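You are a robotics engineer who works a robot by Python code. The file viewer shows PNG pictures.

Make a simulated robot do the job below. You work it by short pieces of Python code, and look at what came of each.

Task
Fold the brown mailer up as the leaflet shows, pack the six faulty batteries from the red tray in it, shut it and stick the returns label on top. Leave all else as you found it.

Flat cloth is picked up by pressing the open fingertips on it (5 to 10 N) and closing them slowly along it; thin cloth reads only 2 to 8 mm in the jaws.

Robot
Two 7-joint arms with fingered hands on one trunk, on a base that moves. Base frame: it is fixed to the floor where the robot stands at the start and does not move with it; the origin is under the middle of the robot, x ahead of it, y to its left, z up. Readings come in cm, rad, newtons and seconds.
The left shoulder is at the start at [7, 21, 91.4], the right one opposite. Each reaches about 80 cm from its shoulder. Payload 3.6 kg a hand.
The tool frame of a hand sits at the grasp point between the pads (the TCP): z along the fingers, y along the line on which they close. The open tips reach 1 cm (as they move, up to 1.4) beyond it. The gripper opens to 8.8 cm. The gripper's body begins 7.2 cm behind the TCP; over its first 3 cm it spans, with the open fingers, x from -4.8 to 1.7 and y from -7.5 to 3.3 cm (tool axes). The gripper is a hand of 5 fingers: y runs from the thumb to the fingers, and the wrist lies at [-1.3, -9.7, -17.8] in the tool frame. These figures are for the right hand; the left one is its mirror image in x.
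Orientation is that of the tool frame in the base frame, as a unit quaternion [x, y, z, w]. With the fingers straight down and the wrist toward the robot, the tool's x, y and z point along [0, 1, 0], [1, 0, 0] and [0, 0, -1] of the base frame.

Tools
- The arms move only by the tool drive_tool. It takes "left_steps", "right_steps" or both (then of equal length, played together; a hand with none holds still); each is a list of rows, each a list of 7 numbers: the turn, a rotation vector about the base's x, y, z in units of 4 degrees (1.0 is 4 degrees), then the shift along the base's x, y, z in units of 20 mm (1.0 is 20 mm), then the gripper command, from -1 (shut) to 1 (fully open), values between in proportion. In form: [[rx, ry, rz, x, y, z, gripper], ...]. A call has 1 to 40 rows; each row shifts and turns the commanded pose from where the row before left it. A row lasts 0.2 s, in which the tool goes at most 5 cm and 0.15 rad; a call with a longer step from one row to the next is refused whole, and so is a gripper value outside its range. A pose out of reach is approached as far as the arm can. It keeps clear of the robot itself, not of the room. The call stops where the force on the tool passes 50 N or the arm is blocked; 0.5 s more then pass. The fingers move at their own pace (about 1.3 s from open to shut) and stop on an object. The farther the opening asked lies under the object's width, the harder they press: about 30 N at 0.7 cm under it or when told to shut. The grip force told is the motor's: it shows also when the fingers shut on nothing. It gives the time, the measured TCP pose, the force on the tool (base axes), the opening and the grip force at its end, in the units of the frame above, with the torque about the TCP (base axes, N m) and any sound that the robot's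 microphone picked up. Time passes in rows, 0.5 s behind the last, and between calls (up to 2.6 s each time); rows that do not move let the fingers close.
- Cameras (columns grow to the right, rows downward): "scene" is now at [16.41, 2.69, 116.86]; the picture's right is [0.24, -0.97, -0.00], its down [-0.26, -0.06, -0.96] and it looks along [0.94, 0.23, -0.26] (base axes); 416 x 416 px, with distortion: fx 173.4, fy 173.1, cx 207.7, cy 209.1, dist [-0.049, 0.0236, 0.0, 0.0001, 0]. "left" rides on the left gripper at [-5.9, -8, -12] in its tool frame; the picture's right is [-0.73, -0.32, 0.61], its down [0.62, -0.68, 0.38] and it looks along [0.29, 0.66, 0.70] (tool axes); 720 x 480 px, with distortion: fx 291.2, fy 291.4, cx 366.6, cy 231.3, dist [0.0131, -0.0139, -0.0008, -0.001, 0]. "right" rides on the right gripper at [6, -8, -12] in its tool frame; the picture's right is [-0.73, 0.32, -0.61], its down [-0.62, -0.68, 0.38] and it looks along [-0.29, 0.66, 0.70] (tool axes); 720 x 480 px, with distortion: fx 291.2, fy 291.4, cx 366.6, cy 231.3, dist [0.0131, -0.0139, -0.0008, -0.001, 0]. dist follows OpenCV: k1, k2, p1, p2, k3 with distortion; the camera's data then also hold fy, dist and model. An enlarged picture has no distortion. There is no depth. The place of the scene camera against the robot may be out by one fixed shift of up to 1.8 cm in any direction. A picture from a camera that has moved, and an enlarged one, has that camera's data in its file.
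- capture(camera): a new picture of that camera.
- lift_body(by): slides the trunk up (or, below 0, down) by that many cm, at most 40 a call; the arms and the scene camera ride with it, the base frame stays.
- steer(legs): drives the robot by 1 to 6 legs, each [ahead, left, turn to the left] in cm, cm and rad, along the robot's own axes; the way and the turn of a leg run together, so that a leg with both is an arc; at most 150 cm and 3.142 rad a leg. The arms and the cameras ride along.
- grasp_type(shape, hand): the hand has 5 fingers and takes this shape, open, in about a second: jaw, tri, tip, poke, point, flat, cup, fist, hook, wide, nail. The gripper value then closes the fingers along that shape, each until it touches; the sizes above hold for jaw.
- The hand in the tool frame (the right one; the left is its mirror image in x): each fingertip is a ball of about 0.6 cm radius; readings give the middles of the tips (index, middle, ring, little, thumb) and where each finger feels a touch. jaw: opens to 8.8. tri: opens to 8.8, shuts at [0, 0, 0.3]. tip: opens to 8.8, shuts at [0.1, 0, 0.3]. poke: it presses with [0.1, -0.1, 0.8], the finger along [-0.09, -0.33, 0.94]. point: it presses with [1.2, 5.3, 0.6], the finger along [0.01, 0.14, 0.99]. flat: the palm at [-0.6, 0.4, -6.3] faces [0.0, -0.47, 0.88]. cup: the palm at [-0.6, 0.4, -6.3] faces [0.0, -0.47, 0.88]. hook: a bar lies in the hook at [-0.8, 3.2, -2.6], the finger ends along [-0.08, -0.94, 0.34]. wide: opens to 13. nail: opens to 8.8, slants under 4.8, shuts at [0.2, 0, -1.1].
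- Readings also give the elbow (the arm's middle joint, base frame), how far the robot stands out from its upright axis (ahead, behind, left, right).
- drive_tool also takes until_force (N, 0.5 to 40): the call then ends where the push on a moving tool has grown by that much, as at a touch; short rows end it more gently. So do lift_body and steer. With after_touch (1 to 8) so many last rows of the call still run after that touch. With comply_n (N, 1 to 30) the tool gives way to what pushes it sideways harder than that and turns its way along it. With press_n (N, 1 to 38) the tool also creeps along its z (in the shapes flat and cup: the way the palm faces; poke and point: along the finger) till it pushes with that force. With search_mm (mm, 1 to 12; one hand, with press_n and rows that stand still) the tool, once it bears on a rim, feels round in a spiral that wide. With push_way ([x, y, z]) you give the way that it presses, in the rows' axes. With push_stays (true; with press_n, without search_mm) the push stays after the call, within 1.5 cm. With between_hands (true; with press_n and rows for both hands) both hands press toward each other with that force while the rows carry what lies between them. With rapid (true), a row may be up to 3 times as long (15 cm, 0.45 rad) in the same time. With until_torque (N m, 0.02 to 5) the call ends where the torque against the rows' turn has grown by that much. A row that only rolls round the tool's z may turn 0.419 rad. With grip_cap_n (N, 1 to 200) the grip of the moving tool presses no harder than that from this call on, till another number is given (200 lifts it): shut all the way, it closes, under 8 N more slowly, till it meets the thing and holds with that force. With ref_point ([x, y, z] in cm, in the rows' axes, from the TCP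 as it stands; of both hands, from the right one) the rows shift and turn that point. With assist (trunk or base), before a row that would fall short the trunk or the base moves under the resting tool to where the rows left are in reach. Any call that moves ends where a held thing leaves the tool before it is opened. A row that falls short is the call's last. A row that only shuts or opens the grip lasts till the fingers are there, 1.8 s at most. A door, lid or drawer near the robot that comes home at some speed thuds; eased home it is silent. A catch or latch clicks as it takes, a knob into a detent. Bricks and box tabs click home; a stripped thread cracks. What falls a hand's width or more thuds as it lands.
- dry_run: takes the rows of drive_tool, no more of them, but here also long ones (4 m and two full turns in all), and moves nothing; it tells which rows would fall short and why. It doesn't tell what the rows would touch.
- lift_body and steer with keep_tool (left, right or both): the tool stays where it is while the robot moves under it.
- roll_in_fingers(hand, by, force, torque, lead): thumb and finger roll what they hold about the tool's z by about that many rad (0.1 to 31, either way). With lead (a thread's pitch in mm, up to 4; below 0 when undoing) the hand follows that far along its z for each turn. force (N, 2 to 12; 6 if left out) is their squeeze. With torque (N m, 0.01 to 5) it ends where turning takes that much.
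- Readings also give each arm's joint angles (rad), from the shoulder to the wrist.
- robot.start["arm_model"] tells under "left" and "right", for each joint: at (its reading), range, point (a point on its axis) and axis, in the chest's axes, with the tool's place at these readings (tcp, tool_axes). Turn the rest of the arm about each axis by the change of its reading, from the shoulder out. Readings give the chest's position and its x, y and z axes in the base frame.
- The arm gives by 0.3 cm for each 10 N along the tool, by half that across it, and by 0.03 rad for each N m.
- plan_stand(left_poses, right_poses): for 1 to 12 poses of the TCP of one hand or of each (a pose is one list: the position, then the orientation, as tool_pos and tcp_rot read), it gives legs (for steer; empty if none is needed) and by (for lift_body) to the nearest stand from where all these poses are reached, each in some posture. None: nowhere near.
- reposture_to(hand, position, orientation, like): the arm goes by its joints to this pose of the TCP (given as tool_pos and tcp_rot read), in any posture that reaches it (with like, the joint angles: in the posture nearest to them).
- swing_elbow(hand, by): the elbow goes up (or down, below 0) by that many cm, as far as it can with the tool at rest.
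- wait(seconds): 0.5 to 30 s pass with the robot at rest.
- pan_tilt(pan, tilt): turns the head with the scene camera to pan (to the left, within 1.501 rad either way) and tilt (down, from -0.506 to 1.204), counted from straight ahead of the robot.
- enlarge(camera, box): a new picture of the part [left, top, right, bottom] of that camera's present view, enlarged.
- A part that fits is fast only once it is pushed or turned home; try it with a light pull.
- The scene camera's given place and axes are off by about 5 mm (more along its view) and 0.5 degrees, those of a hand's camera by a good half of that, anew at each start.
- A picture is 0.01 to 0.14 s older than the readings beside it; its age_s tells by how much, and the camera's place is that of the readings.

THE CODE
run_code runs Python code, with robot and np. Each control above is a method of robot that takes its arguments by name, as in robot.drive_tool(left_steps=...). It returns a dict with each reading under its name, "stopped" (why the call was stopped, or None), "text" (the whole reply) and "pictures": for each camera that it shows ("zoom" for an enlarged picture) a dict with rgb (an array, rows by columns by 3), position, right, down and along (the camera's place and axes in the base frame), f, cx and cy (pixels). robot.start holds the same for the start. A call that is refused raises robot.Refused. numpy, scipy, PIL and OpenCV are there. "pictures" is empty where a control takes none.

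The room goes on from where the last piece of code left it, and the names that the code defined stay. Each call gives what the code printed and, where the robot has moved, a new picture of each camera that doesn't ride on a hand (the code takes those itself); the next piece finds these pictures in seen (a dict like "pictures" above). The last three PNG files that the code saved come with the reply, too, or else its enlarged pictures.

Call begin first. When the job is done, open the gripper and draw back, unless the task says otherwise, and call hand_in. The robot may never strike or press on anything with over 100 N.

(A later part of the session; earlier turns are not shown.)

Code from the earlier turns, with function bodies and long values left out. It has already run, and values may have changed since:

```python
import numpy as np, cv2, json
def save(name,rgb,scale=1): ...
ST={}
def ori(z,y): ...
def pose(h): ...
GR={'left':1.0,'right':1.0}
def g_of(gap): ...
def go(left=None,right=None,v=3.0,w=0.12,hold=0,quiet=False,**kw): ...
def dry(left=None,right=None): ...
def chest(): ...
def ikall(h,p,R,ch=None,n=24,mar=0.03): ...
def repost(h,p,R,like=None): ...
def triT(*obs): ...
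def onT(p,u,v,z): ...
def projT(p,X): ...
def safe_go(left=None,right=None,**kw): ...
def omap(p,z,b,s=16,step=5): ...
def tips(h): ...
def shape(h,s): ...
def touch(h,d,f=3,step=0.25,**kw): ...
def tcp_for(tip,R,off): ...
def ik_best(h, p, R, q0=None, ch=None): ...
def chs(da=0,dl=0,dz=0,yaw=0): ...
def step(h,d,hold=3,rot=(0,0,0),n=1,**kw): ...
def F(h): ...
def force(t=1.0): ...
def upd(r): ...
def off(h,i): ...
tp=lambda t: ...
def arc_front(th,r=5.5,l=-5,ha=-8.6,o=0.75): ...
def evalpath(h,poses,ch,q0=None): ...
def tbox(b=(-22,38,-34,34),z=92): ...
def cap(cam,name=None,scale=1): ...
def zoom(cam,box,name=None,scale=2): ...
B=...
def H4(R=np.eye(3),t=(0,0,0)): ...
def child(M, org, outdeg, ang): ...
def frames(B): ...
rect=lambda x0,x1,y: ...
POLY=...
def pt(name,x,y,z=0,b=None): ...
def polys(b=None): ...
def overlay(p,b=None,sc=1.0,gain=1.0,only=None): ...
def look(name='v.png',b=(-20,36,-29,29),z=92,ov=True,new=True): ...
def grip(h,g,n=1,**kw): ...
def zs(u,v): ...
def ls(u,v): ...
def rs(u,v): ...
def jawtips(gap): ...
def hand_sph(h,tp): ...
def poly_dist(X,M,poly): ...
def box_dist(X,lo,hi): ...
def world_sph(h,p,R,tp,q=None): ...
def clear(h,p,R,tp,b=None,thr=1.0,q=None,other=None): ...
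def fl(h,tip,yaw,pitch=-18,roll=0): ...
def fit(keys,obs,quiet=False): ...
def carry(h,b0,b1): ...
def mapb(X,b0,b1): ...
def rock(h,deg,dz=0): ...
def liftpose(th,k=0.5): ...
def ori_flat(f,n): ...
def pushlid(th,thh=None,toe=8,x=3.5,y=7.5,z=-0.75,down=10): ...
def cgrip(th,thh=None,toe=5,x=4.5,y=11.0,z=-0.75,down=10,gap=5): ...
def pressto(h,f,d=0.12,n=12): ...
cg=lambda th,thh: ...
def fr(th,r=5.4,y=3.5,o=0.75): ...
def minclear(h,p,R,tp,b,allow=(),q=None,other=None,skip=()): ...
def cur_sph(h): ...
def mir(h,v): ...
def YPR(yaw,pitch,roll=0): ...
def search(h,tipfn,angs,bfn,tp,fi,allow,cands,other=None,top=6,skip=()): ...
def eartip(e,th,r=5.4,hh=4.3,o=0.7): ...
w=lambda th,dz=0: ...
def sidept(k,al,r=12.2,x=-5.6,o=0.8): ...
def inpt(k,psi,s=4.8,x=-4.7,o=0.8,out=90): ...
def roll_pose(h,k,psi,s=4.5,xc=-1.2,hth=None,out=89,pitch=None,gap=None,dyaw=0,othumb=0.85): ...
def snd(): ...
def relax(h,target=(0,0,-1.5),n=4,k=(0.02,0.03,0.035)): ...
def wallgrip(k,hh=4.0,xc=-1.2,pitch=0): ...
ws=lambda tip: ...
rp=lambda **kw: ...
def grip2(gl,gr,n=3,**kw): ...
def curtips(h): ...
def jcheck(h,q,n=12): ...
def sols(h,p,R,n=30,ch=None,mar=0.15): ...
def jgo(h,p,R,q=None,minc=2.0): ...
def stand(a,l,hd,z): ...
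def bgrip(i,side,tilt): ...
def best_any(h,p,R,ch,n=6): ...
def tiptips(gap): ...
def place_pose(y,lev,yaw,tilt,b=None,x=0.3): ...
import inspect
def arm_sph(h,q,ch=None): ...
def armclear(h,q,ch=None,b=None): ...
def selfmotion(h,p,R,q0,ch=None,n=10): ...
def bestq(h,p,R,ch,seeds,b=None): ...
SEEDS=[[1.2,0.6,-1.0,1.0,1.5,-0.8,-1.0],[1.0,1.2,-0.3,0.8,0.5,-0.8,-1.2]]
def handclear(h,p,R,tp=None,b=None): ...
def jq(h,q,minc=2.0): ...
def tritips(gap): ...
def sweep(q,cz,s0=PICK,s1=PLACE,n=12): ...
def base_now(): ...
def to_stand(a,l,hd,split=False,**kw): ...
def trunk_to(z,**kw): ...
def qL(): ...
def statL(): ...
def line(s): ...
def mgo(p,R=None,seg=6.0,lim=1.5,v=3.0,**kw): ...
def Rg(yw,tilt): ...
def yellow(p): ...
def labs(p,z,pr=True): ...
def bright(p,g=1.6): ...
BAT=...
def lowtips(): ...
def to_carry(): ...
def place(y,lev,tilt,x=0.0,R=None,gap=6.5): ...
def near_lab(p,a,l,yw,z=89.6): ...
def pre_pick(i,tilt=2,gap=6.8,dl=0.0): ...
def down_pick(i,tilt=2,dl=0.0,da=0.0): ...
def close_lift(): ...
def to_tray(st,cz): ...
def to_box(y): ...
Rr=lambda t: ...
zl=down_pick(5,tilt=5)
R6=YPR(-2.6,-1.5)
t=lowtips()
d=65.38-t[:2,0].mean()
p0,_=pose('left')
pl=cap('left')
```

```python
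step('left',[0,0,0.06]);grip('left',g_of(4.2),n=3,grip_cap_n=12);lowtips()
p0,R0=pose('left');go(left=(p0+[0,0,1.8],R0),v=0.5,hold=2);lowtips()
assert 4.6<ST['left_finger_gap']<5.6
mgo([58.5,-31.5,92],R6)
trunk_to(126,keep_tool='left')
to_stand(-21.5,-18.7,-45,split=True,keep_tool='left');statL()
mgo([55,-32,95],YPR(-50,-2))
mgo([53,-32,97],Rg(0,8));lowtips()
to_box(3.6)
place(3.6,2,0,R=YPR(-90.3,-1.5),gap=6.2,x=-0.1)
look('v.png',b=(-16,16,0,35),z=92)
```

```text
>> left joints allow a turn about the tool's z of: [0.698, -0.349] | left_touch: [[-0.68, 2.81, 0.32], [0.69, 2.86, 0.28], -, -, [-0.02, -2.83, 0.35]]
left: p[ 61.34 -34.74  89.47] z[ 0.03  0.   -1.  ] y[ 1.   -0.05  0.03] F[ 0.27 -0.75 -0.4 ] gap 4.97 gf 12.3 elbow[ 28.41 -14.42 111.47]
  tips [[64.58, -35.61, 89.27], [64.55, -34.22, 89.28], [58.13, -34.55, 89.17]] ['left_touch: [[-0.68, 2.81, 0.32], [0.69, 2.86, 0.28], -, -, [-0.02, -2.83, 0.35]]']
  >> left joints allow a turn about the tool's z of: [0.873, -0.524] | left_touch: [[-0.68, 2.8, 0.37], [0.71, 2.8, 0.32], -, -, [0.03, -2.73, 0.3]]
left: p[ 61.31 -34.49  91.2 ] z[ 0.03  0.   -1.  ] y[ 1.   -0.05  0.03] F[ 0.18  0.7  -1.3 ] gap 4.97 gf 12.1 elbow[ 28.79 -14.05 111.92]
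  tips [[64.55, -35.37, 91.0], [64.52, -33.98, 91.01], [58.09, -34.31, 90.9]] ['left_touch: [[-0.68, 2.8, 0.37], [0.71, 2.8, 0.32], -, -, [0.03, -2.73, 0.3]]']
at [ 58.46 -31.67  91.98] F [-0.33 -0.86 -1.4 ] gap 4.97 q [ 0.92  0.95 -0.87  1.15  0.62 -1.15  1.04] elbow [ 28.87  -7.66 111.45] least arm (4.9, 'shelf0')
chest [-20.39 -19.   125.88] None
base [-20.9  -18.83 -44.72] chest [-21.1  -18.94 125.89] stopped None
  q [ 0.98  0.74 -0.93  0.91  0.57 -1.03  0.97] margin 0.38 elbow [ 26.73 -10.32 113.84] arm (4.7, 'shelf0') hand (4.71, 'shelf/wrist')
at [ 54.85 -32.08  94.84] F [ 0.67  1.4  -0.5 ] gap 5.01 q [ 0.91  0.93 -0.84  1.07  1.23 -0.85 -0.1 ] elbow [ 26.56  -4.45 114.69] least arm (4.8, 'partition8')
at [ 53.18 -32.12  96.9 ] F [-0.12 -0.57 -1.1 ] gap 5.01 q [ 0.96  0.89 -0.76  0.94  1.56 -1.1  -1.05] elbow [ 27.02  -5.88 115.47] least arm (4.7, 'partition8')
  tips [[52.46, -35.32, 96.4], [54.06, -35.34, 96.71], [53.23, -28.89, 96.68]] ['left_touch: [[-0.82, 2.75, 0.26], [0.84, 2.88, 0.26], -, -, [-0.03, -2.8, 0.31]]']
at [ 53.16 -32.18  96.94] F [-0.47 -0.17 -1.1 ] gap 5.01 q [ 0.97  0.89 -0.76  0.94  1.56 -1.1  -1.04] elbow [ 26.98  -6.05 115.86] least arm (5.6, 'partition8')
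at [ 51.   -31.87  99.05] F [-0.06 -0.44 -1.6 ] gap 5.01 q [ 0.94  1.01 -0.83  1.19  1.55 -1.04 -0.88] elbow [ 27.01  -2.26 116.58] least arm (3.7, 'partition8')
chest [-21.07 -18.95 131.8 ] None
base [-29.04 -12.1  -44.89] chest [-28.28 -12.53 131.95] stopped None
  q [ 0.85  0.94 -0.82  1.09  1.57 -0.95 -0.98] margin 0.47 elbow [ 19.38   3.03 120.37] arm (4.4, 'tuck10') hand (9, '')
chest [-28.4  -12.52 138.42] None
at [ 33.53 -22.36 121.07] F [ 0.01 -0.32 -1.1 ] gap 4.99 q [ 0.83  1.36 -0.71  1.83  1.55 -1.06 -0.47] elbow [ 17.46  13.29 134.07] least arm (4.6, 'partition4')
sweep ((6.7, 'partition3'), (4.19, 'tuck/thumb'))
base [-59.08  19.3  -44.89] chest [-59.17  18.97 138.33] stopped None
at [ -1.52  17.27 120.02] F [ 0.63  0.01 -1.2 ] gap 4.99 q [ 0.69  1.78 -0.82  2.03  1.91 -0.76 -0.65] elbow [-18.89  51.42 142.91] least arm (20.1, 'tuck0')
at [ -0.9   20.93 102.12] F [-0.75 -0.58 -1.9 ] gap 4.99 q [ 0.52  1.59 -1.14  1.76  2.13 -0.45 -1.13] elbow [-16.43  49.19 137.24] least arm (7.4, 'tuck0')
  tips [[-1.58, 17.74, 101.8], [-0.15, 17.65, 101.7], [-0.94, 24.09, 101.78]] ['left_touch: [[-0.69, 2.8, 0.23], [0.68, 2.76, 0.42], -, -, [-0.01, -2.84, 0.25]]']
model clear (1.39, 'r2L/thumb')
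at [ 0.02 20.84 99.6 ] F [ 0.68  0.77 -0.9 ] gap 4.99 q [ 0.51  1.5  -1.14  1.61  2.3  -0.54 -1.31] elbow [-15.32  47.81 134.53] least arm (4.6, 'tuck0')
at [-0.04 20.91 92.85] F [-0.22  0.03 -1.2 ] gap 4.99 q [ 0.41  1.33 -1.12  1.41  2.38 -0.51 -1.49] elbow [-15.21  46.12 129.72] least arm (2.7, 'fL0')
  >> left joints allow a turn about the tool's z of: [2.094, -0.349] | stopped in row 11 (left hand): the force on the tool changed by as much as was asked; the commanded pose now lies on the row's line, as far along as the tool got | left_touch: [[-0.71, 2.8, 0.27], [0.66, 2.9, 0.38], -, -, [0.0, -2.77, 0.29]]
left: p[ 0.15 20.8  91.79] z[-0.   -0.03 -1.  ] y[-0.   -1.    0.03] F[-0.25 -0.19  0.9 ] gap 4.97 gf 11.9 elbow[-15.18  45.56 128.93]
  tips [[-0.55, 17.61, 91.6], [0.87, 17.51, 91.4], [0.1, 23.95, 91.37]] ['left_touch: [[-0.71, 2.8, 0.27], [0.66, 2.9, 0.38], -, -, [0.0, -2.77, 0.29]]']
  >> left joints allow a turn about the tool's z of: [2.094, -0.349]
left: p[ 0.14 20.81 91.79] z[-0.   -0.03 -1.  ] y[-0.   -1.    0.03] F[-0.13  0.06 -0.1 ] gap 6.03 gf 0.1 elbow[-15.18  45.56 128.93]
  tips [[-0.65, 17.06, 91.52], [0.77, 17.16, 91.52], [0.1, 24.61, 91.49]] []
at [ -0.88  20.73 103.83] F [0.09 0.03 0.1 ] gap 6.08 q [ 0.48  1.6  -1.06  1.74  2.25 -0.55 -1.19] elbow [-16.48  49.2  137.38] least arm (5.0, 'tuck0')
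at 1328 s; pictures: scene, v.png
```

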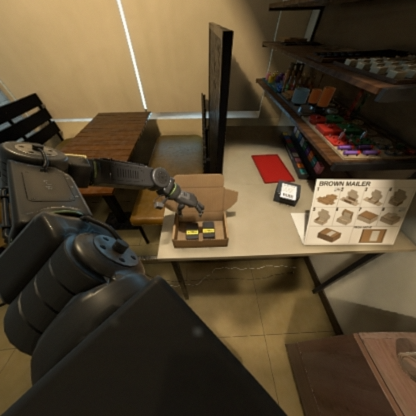

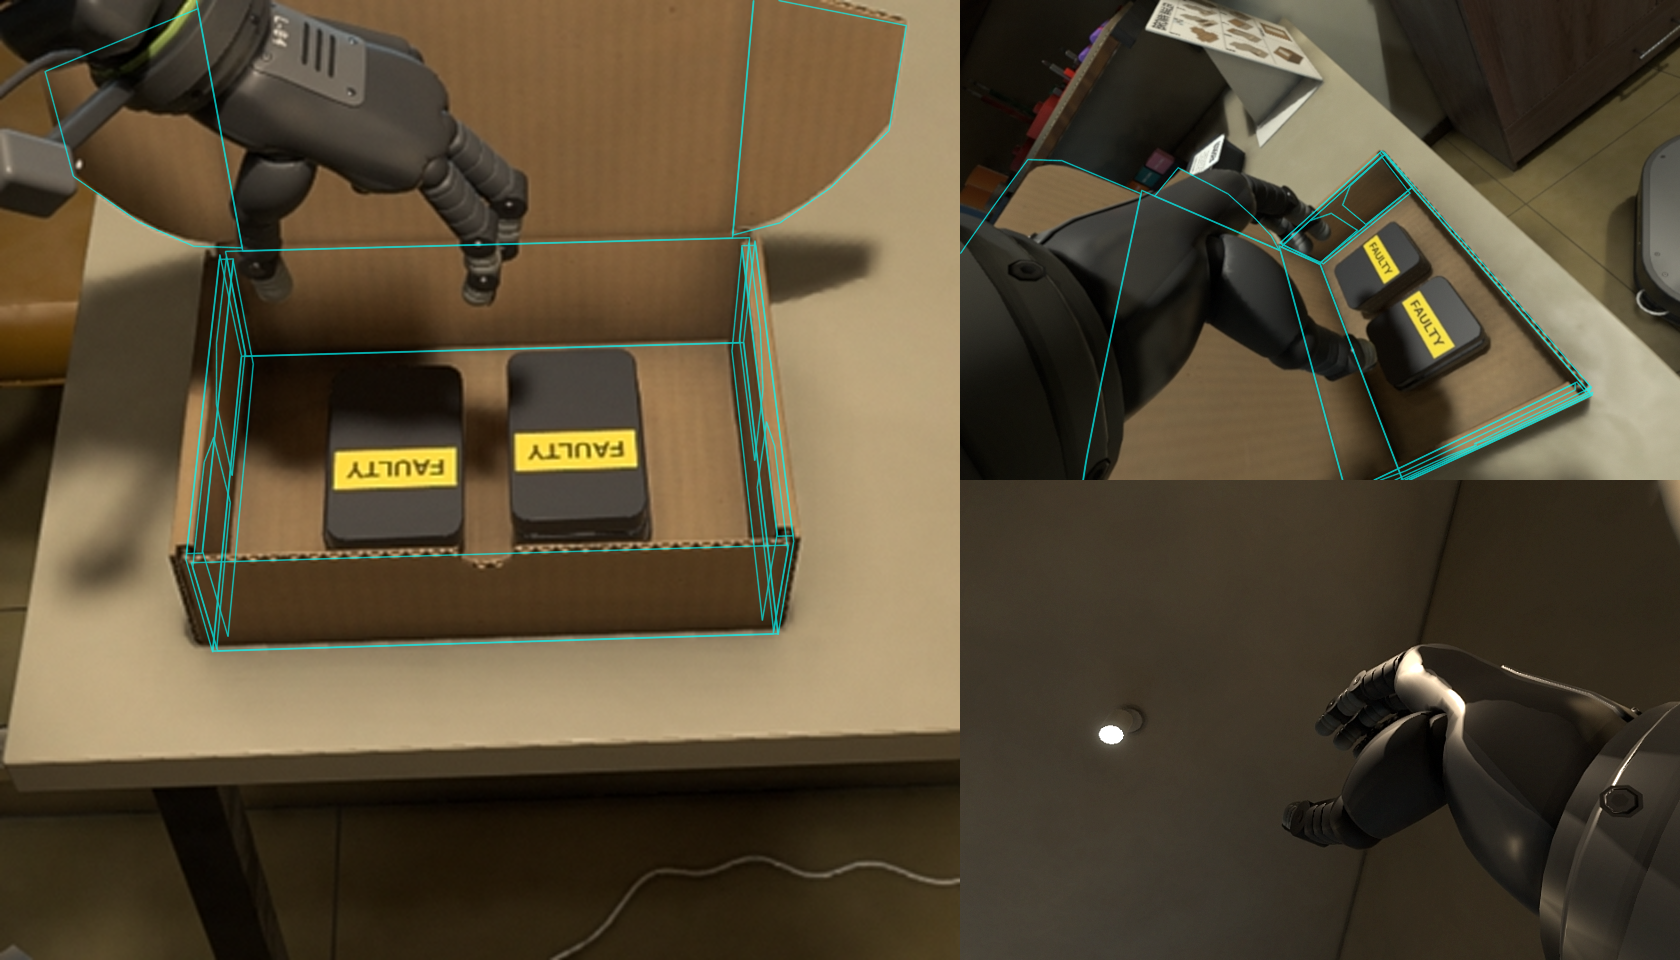

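```python
mgo([-8,18,118],Rg(0,10))
upd(robot.pan_tilt(pan=0.05,tilt=0.7))
p=cap('scene')
c=[projT(p,x) for x in([-9,-30,88],[-9,-73,88],[6,-30,116],[6,-73,116])];c=np.array(c).reshape(4,2);print(c)
u0,v0=c.min(0)-4;u1,v1=c.max(0)+4
zz=zoom('scene',(u0,v0,u1,v1),'leaf.png',3);print(zz['rgb'].shape)
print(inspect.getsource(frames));print({k:np.round(v,2).tolist() for k,v in POLY.items() if k in('lid','tuck','fL','fR','front','back','r2L','r1L','sL')},list(POLY),B)
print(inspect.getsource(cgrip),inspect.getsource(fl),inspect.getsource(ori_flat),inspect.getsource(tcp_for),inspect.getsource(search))
```

```text
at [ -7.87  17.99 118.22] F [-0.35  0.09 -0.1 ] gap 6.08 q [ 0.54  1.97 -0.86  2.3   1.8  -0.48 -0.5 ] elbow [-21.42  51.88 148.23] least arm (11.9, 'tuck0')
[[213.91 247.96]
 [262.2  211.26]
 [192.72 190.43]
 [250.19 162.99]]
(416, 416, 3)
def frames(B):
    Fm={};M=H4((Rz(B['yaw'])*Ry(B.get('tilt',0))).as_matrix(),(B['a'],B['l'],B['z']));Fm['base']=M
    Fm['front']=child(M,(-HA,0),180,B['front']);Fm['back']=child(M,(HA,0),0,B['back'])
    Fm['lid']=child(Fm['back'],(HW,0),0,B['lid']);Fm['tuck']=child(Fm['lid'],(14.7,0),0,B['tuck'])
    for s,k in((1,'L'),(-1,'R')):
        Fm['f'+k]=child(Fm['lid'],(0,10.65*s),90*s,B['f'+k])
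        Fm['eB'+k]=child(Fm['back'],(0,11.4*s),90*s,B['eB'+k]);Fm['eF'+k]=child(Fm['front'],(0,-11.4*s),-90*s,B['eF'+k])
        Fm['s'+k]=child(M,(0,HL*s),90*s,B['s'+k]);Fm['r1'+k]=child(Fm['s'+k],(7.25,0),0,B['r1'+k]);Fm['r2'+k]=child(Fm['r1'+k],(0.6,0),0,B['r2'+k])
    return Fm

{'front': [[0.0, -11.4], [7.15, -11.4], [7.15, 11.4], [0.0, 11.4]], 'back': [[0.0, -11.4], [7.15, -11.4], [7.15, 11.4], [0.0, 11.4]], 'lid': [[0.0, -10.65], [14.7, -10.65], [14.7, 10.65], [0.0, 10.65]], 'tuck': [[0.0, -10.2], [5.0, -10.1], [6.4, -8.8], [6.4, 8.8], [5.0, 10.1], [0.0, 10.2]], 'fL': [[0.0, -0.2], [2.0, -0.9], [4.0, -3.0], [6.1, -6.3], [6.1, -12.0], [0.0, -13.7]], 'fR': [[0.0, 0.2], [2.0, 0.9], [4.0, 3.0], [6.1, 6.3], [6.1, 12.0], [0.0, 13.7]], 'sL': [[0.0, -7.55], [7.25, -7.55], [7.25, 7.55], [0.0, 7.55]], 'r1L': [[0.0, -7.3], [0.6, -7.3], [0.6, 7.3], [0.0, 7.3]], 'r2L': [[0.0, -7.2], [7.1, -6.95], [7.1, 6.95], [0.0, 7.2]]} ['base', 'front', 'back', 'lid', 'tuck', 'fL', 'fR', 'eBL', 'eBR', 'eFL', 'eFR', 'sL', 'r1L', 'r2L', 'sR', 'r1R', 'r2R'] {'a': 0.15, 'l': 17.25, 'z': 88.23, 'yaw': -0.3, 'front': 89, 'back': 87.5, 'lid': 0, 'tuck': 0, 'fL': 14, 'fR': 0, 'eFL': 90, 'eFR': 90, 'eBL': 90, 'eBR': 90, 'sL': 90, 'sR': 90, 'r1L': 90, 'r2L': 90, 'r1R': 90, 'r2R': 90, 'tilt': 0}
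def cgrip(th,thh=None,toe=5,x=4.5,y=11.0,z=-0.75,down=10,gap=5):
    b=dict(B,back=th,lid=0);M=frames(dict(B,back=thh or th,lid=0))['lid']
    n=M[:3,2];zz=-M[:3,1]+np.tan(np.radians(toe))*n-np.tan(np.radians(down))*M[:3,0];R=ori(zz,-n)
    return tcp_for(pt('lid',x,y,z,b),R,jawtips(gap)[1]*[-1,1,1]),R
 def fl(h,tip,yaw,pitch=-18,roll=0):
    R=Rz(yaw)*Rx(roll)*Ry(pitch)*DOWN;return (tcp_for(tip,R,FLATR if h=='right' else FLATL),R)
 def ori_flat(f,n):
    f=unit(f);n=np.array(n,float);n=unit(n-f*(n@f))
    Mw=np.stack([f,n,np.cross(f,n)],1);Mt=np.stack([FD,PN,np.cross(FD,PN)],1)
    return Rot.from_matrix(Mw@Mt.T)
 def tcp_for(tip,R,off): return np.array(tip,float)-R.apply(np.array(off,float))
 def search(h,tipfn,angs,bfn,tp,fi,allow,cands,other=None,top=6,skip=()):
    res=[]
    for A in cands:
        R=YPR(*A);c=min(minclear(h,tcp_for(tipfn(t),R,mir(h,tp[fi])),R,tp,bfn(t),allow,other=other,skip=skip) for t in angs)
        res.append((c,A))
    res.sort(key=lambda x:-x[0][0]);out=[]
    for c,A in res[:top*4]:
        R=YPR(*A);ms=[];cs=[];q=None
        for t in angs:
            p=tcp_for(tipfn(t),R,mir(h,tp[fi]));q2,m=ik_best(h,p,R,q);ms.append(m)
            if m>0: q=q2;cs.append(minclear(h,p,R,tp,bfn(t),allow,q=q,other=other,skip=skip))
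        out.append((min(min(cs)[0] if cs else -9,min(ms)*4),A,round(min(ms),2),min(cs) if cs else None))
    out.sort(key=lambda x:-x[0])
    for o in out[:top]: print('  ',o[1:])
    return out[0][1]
at 1332 s; pictures: scene, leaf.png
```

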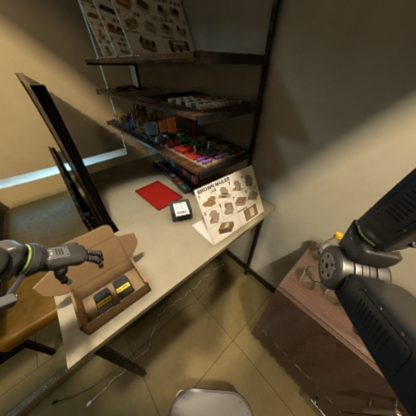

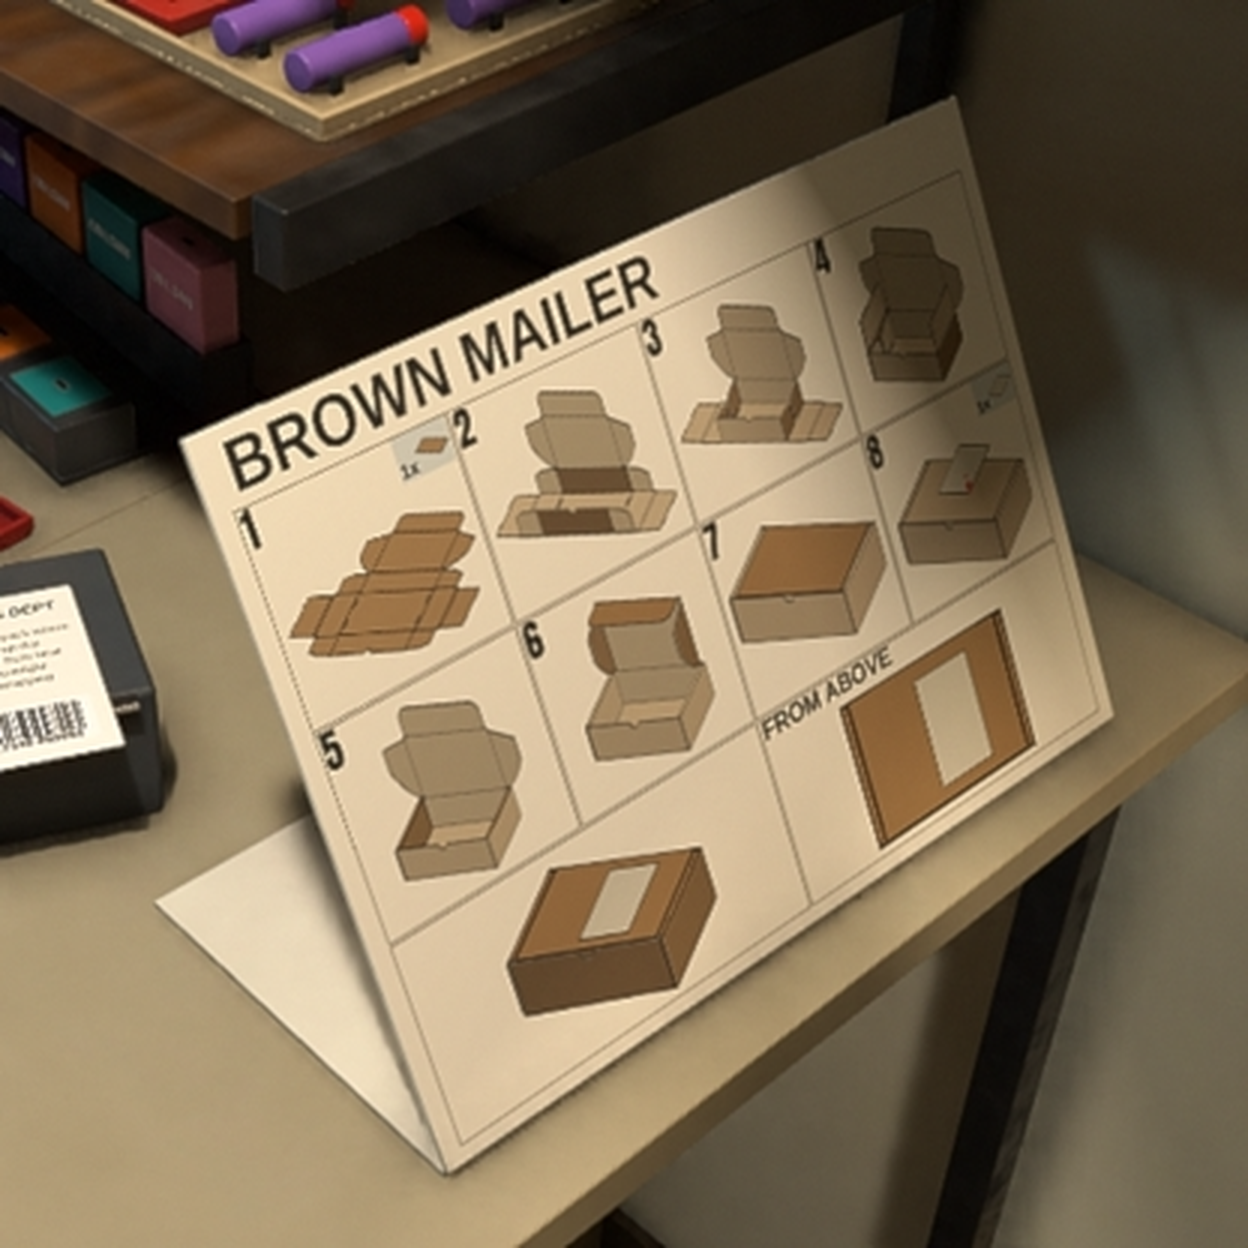

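```python
def fork(side,f,beta=15,xi=2.5,span=2.9,sd=10.6,sep=1.5,b=None):
    # index on the inner face near the crease, thumb on the outer face near the free edge
    b=dict(b or B);k='f'+side;b[k]=f;M=frames(b)[k];sg=-1 if side=='L' else 1
    X=M[:3,0];U=sg*M[:3,1];N=M[:3,2];be=np.radians(beta)
    zd=-U*np.cos(be)-X*np.sin(be);e=X*np.cos(be)-U*np.sin(be)
    pi=M[:3,3]+X*xi+U*sd+N*sep/2;pth=pi+e*span-N*sep
    R=ori(zd,pi-pth);gap=np.linalg.norm(pi-pth)-1.15
    return (pi+pth)/2-R.apply([0,0,0.25]),R,gap,b
for beta in(0,15,25):
    print('beta',beta)
    for f in(14,40,70,100,106):
        p,R,gap,b=fork('L',f,beta)
        s=f'  {f} gap {gap:.1f} '+clear('left',p,R,tiptips(gap),b,thr=0.8)
        print(s,[bestq('left',p,R,stand(*st),SEEDS,b)[1:3] for st in[(-59,19,-45,138),(-50,22,-30,138),(-42,17.25,0,138)]])
```

```text
beta 0
  14 gap 2.1 lid/f1:0.1 lid/f2:-0.3 tuck/f1:0.3 tuck/f2:-0.1 fL/f0:0.1 fL/f1:0.2 fL/f2:0.1 fL/thumb:-0.0 [(0.24, (12.2, 'tuck0')), (0.46, (12.2, 'tuck0')), (0.45, (12.2, 'tuck0'))]
  40 gap 2.1 lid/f1:0.0 lid/f2:-0.3 tuck/f1:0.1 tuck/f2:0.0 fL/f0:0.1 fL/f1:0.2 fL/f2:0.1 fL/thumb:-0.0 [(0.52, (12.2, 'tuck0')), (0.73, (12.2, 'tuck0')), (0.68, (12.2, 'tuck0'))]
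  70 gap 2.1 lid/f0:0.7 lid/f1:-0.3 lid/f2:-0.3 tuck/f0:0.7 tuck/f1:-0.1 tuck/f2:0.1 tuck/palm:0.7 fL/f0:0.1 fL/f1:0.2 fL/f2:0.1 fL/thumb:-0.0 [(0.75, (12.1, 'tuck0')), (0.47, (12.1, 'tuck0')), (0.54, (12.1, 'tuck0'))]
  100 gap 2.1 lid/f0:-0.3 lid/f1:-0.8 lid/f2:-0.3 tuck/f0:-0.2 tuck/f1:-0.4 tuck/f2:0.1 tuck/palm:0.4 fL/f0:0.1 fL/f1:0.2 fL/f2:0.1 fL/thumb:-0.0 [(0.56, (11.5, 'tuck0')), (0.36, (11.5, 'tuck0')), (0.43, (11.5, 'tuck0'))]
  106 gap 2.1 lid/f0:-0.5 lid/f1:-0.8 lid/f2:-0.3 tuck/f0:-0.3 tuck/f1:-0.4 tuck/f2:0.1 tuck/palm:0.4 fL/f0:0.1 fL/f1:0.2 fL/f2:0.1 fL/thumb:-0.0 [(0.55, (11.4, 'tuck0')), (0.36, (11.4, 'tuck0')), (0.41, (11.4, 'tuck0'))]
beta 15
  14 gap 2.1 lid/f1:0.7 lid/f2:0.4 tuck/f2:0.8 fL/f0:0.1 fL/f1:0.7 fL/f2:0.8 fL/thumb:-0.0 [(0.17, (13.7, 'fL0')), (0.44, (13.7, 'fL0')), (0.4, (13.7, 'fL0'))]
  40 gap 2.1 lid/f1:0.7 lid/f2:0.4 tuck/f2:0.8 fL/f0:0.1 fL/f1:0.7 fL/f2:0.8 fL/thumb:-0.0 [(0.46, (13.7, 'fL0')), (0.68, (13.7, 'fL0')), (0.73, (13.7, 'fL0'))]
  70 gap 2.1 lid/f1:0.7 lid/f2:0.4 tuck/f1:0.7 tuck/f2:0.7 fL/f0:0.1 fL/f1:0.7 fL/f2:0.8 fL/thumb:-0.0 [(0.63, (13.7, 'fL0')), (0.37, (13.7, 'fL0')), (0.43, (13.7, 'fL0'))]
  100 gap 2.1 lid/f0:0.7 lid/f1:0.2 lid/f2:0.4 tuck/f0:0.7 tuck/f1:0.2 tuck/f2:0.5 fL/f0:0.1 fL/f1:0.7 fL/f2:0.8 fL/thumb:-0.0 [(0.44, (13.7, 'fL0')), (0.27, (13.7, 'fL0')), (0.29, (13.7, 'fL0'))]
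  106 gap 2.1 lid/f0:0.5 lid/f1:0.1 lid/f2:0.4 tuck/f0:0.5 tuck/f1:0.1 tuck/f2:0.5 fL/f0:0.1 fL/f1:0.7 fL/f2:0.8 fL/thumb:-0.0 [(0.43, (13.7, 'fL0')), (0.16, (13.7, 'fL0')), (0.21, (13.7, 'fL0'))]
beta 25
  14 gap 2.1 fL/f0:0.1 fL/f1:0.7 fL/thumb:-0.0 [(0.09, (13.4, 'fL0')), (0.38, (13.4, 'fL0')), (0.37, (13.4, 'fL0'))]
  40 gap 2.1 fL/f0:0.1 fL/f1:0.7 fL/thumb:-0.0 [(0.49, (13.4, 'fL0')), (0.68, (13.4, 'fL0')), (0.73, (13.4, 'fL0'))]
  70 gap 2.1 fL/f0:0.1 fL/f1:0.7 fL/thumb:-0.0 [(0.61, (13.4, 'fL0')), (0.35, (13.4, 'fL0')), (0.4, (13.4, 'fL0'))]
  100 gap 2.1 fL/f0:0.1 fL/f1:0.7 fL/thumb:-0.0 [(0.41, (13.4, 'fL0')), (0.25, (13.4, 'fL0')), (0.31, (13.4, 'fL0'))]
  106 gap 2.1 tuck/f1:0.8 fL/f0:0.1 fL/f1:0.7 fL/thumb:-0.0 [(0.34, (13.4, 'fL0')), (0.27, (13.4, 'fL0')), (0.3, (13.4, 'fL0'))]
at 1332 s; pictures: none, as the robot has not moved
```

```python
mgo([-10,26,121],Rg(0,5))
shape('left','tip');grip('left',g_of(5.2),grip_cap_n=200)
to_stand(-54,20,-30,split=True,keep_tool='left');statL()
upd(robot.pan_tilt(pan=0.55,tilt=0.75))
def forkpath(h,side,fs,**kw): return [fork(side,f,**kw)[:2] for f in fs]
FK=dict(beta=22)
p,R,gap,b=fork('L',14,**FK);zd=R.apply([0,0,1])
mgo(p-zd*9,R);statL()
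print(dry(left=[(p,R)]+forkpath('left','L',range(24,115,10),**FK)))
look('v.png',b=(-10,16,8,42),z=103)
```

```text
at [ -9.9   25.89 121.01] F [-0.43 -0.58  0.3 ] gap 6.1 q [ 0.88  2.2  -1.18  2.3   2.26 -0.67 -0.99] elbow [-28.94  56.11 149.33] least arm (24.8, 'tuck0')
  >> left joints allow a turn about the tool's z of: [1.047, -0.524]
left: p[ -9.92  25.88 121.01] z[ 0.08  0.   -1.  ] y[-0. -1. -0.] F[ 0.03 -0.09 -0.7 ] gap 5.44 gf 0.2 elbow[-28.94  56.11 149.33]
base [-54.26  19.7  -30.05] chest [-54.02  19.61 138.15] stopped None
  q [ 0.48  1.86 -0.59  2.4   1.93 -0.72 -0.55] margin 0.12 elbow [-23.49  60.99 145.52] arm (27.0, 'tuck0') hand (9, '')
at [  7.14  34.88 114.01] F [ 0.   0.  -0.2] gap 5.57 q [ 0.68  1.44 -0.89  1.32  2.56 -1.23 -1.78] elbow [-18.01  57.96 134.42] least arm (21.2, 'tuck0')
  q [ 0.68  1.44 -0.89  1.32  2.56 -1.23 -1.78] margin 0.18 elbow [-18.01  57.96 134.42] arm (21.8, 'tuck0') hand (4.39, 'tuck/f0')
every row is in reach
left fingertips at the last pose, as now bent (base frame): [[67.3, 14.8, 106.3], [65.3, 10.7, 109.5], [64.0, 10.6, 110.3], [63.1, 10.7, 111.0], [64.7, 9.2, 104.5]]
{'stopped': None, 'text': 'every row is in reach\nleft fingertips at the last pose, as now bent (base frame): [[67.3, 14.8, 106.3], [65.3, 10.7, 109.5], [64.0, 10.6, 110.3], [63.1, 10.7, 111.0], [64.7, 9.2, 104.5]]', 'every row is in reach': '', 'left fingertips at the last pose, as now bent (base frame)': [[67.3, 14.8, 106.3], [65.3, 10.7, 109.5], [64.0, 10.6, 110.3], [63.1, 10.7, 111.0], [64.7, 9.2, 104.5]], 'pictures': {}}
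at 1345 s; pictures: scene, v.png
```

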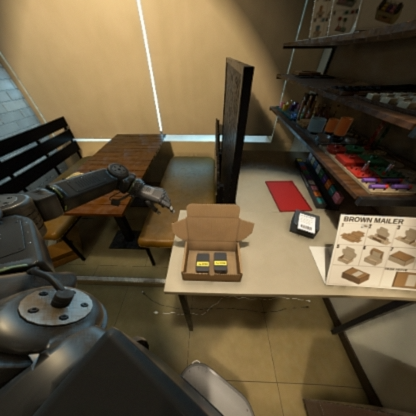

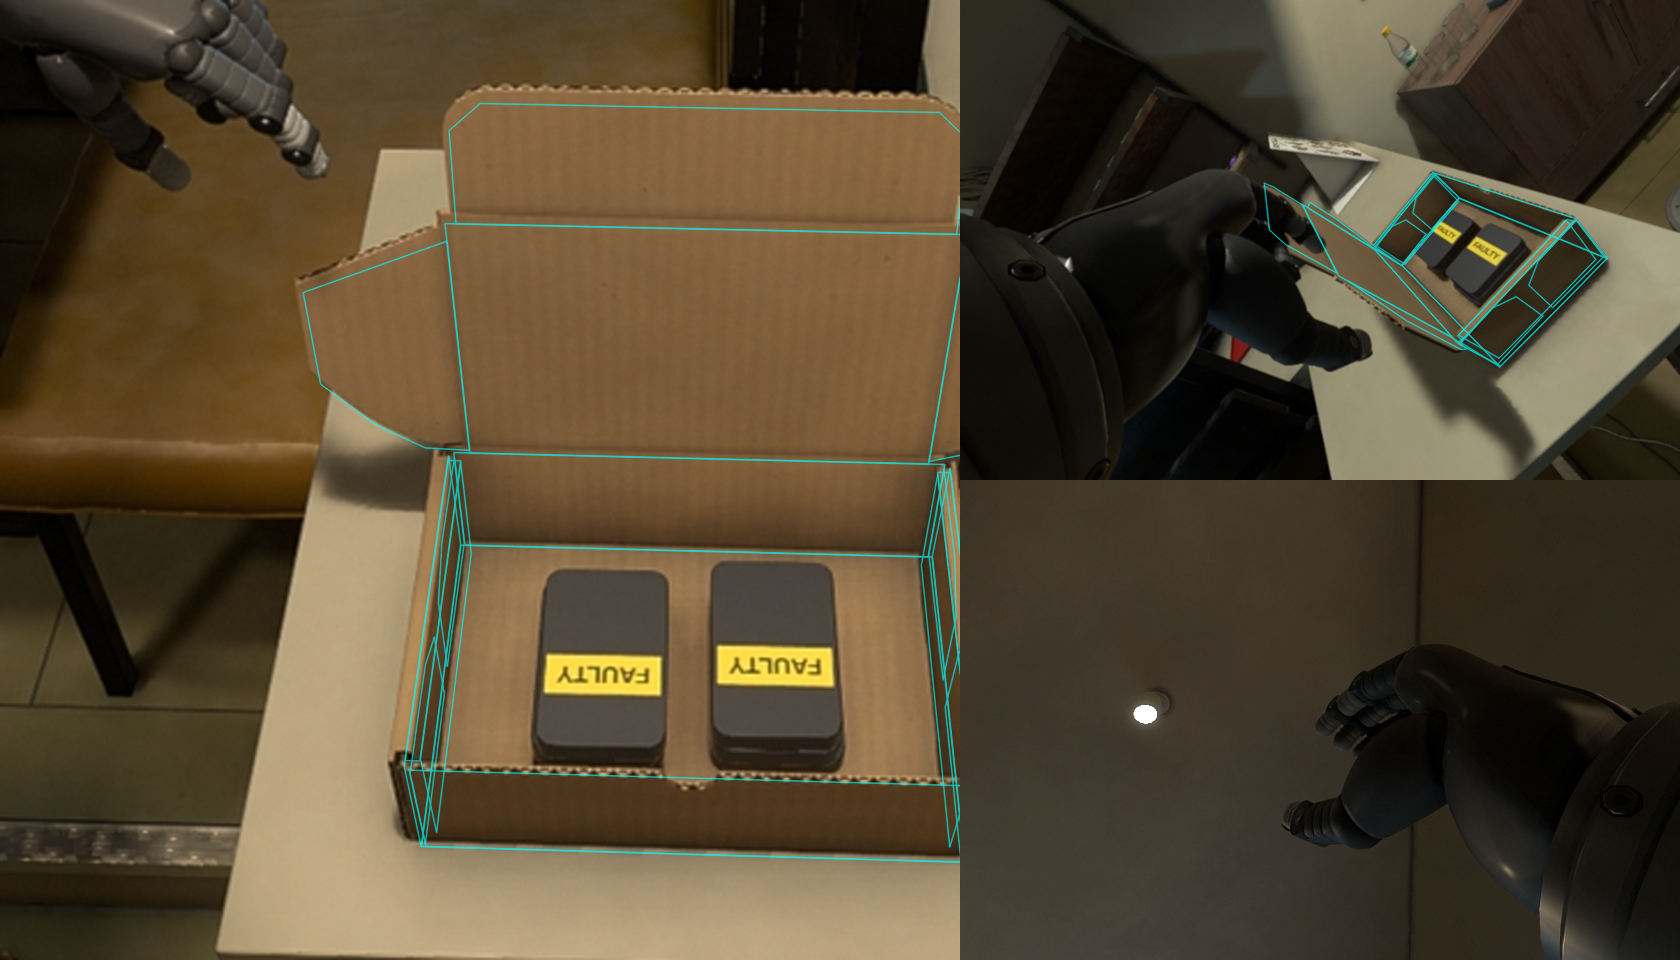

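```python
zz=zoom('left',(290,150,560,400));save('z.png',overlay(bright(zz,1.4),sc=2.0,only=['lid','tuck','fL','back','r2L','sL']))
print(zz['rgb'].shape)
```

```text
(482, 720, 3)
at 1345 s; pictures: z.png
```

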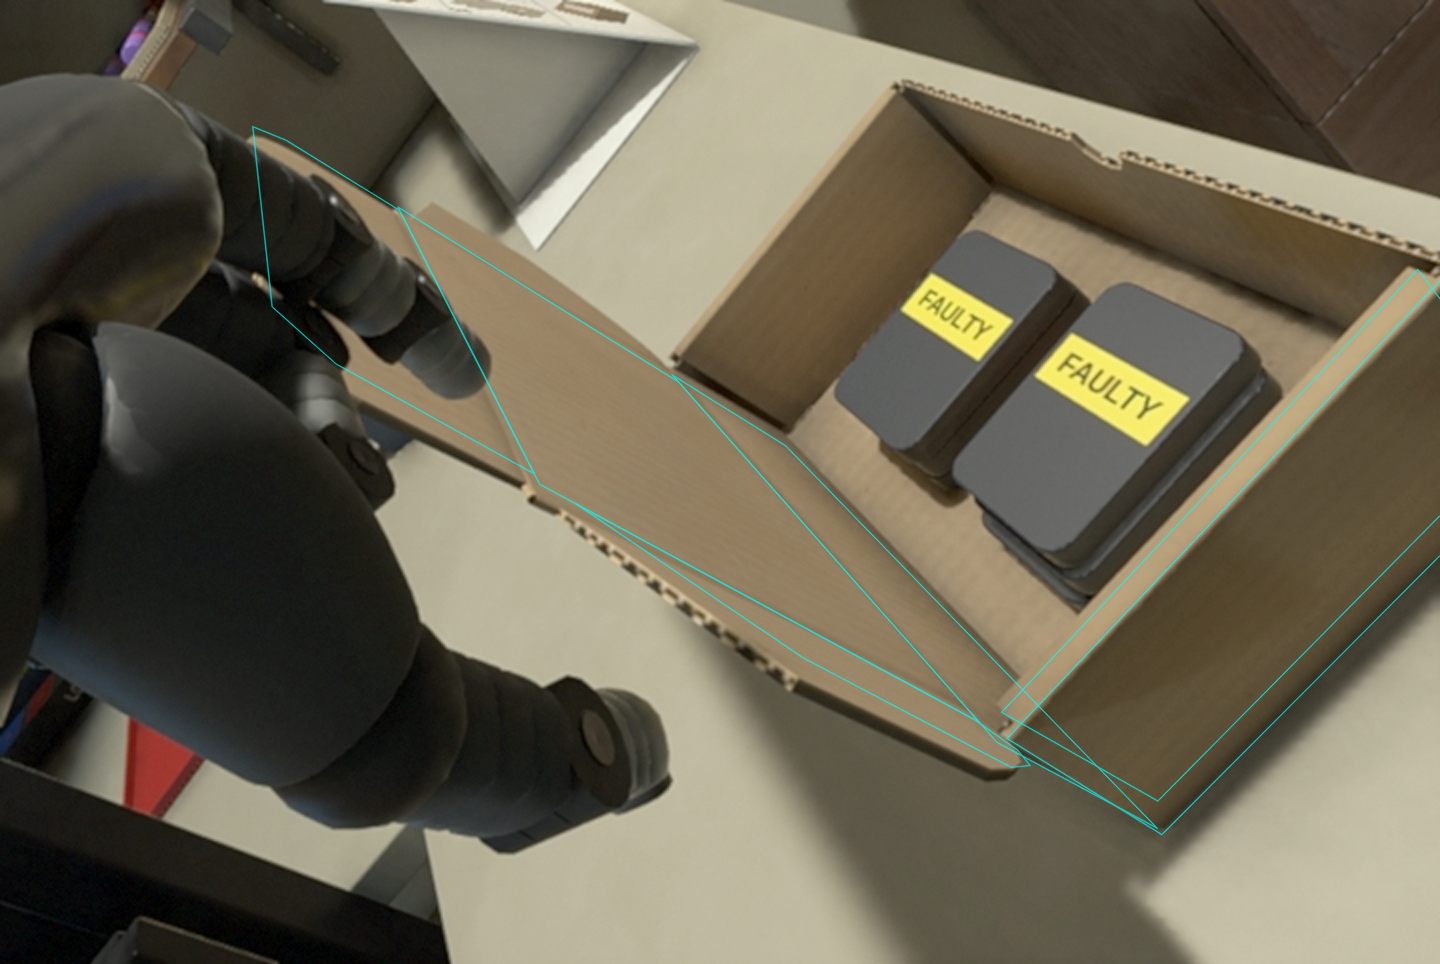

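```python
B.update(lid=-1.3,fL=12)
save('z.png',overlay(bright(zz,1.4),sc=1.5,only=['lid','tuck','fL']))
p,R,gap,b=fork('L',12,**FK);zd=R.apply([0,0,1]);nb=-frames(B)['fL'][:3,2]
mgo(p-zd*5+nb*0.1,R)
r=go(left=(p+nb*0.1,R),v=0.6,until_force=2.5)
def inpanel(h,k,b=None):
    M=frames(b or B)[k];t=(tips(h)-M[:3,3])@M[:3,:3];print('  in',k,'index',np.round(t[0],2),'middle',np.round(t[1],2),'thumb',np.round(t[4],2),[l for l in ST['text'].split('\n') if '_touch' in l]);return t
inpanel('left','fL')
look('v.png',b=(-10,16,8,42),z=103)
```

```text
at [  8.11  33.45 110.39] F [ 0.69  0.14 -0.3 ] gap 5.57 q [ 0.69  1.3  -0.9   1.19  2.49 -1.29 -1.82] elbow [-16.17  55.56 131.2 ] least arm (18.0, 'fL0')
  >> left joints allow a turn about the tool's z of: [0.175, -1.047] | left_touch: [-, [0.88, 1.34, -1.86], -, -, -]
left: p[  7.93  31.66 105.52] z[ 0.01 -0.37 -0.93] y[-0.26 -0.9   0.35] F[-0.17  0.47  0.5 ] gap 5.57 gf 0.0 elbow[-15.63  53.73 128.76]
  in fL index [  1.04 -10.81   1.4 ] middle [  5.27 -13.76  -0.86] thumb [ 6.5  -8.73 -1.58] ['left_touch: [-, [0.88, 1.34, -1.86], -, -, -]']
at 1349 s; pictures: scene, z.png, v.png
```

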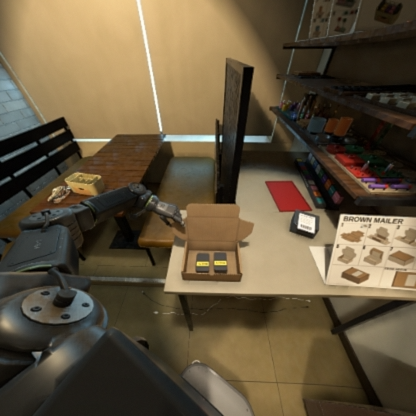

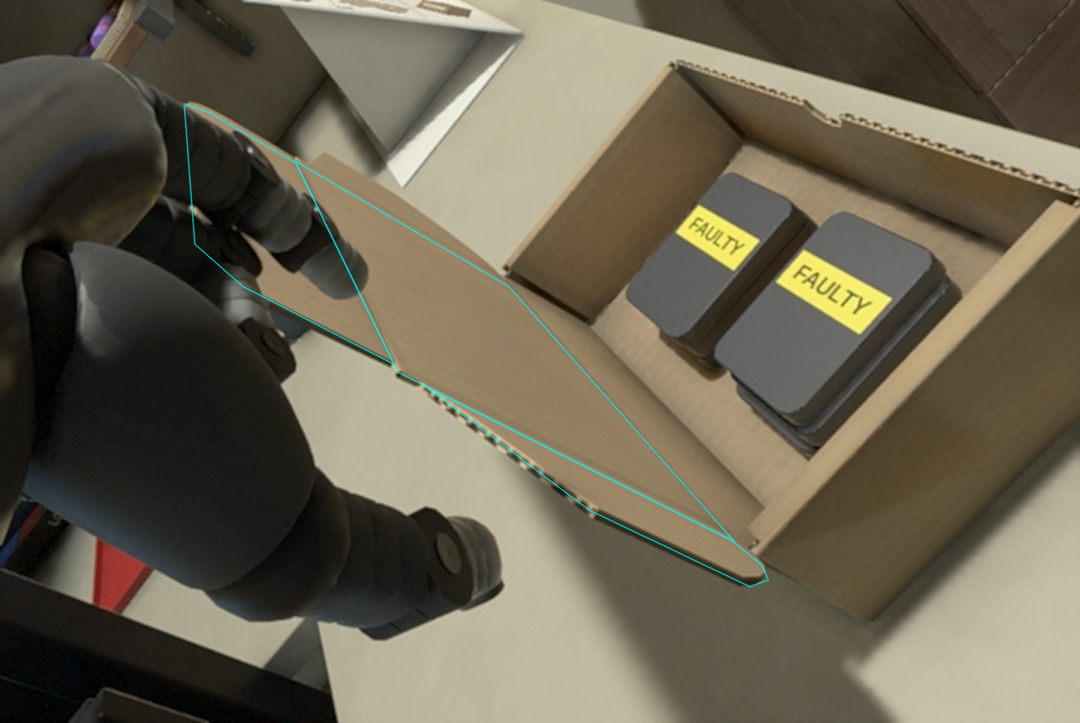

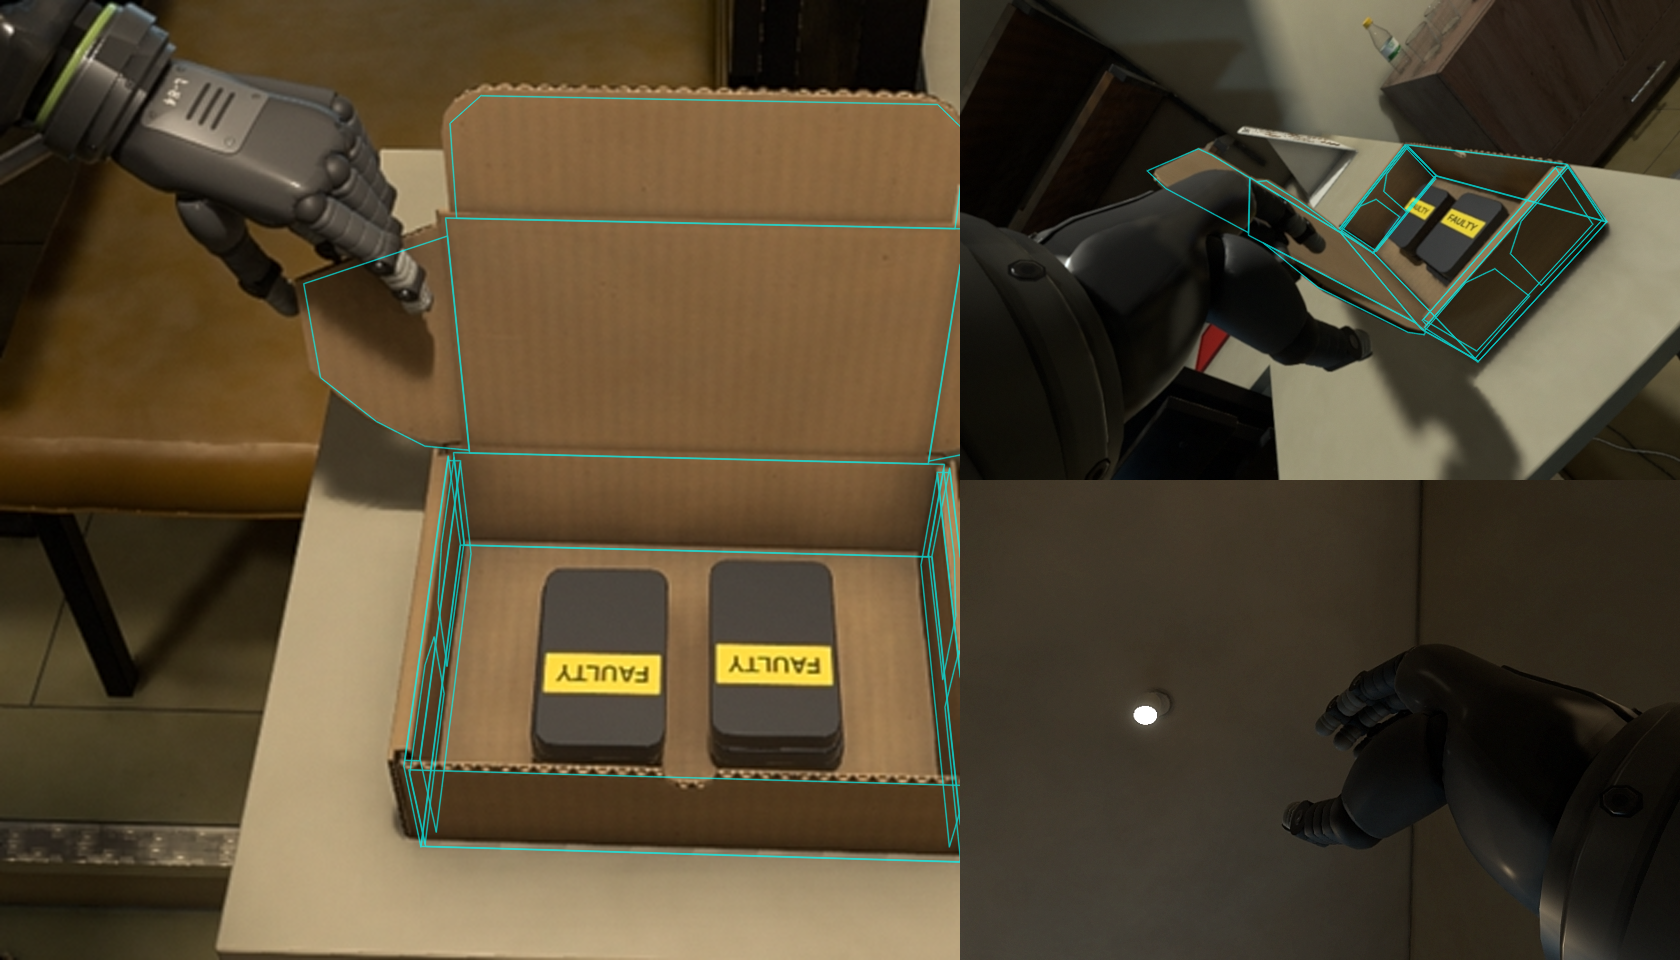

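```python
FK=dict(beta=22,sd=11.3,xi=2.6)
p,R,gap,b=fork('L',12,**FK)
go(left=(p,R),v=0.5,quiet=True)
grip('left',g_of(gap),n=4,grip_cap_n=12);inpanel('left','fL')
for f0,f1 in((12,30),(30,55)):
    r=safe_go(left=forkpath('left','L',np.linspace(f0,f1,5)[1:],**FK),w=0.05,v=1,hold=1);inpanel('left','fL',dict(B,fL=f1));print(ST['left_wrist_torque'])
B['fL']=55
look('v.png',b=(-10,16,8,42),z=103)
```

```text
>> left joints allow a turn about the tool's z of: [0.175, -1.047]
left: p[  7.85  32.   106.5 ] z[ 0.01 -0.37 -0.93] y[-0.26 -0.9   0.35] F[-0.11  0.92  0.  ] gap 2.15 gf 0.0 elbow[-15.78  54.27 129.3 ]
  in fL index [  2.76 -11.33   0.84] middle [  5.68 -14.82  -0.64] thumb [  5.67 -10.32  -0.8 ] []
  >> left joints allow a turn about the tool's z of: [0.873, -0.698] | left_touch: [[0.45, 1.52, 0.28], -, -, -, [-0.5, -1.61, 0.32]]
left: p[  6.81  31.29 106.36] z[ 0.13 -0.33 -0.94] y[ 0.03 -0.94  0.33] F[ 0.16  1.65 -1.  ] gap 2.1 gf 0.0 elbow[-18.63  57.94 132.54]
  in fL index [  2.54 -11.1    0.73] middle [  5.41 -14.6   -0.7 ] thumb [  5.26 -10.02  -0.76] ['left_touch: [[0.45, 1.52, 0.28], -, -, -, [-0.5, -1.61, 0.32]]']
[0.06, 0.01, -0.05]
  >> left joints allow a turn about the tool's z of: [2.967, 0.0] | left_touch: [[0.44, 1.55, 0.42], -, -, -, [-0.53, -1.41, 0.18]]
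left: p[  5.72  30.03 106.71] z[ 0.24 -0.21 -0.95] y[ 0.43 -0.85  0.3 ] F[ 0.94  2.14 -1.3 ] gap 2.24 gf 0.1 elbow[-20.02  59.59 136.28]
   left off by [ 0.25 -0.16  0.15] 0.2 deg
  in fL index [  2.2  -11.33   0.75] middle [  5.19 -14.89  -0.7 ] thumb [  5.   -10.42  -0.74] ['left_touch: [[0.44, 1.55, 0.42], -, -, -, [-0.53, -1.41, 0.18]]']
[0.0, -0.01, -0.02]
at 1357 s; pictures: scene, v.png
```

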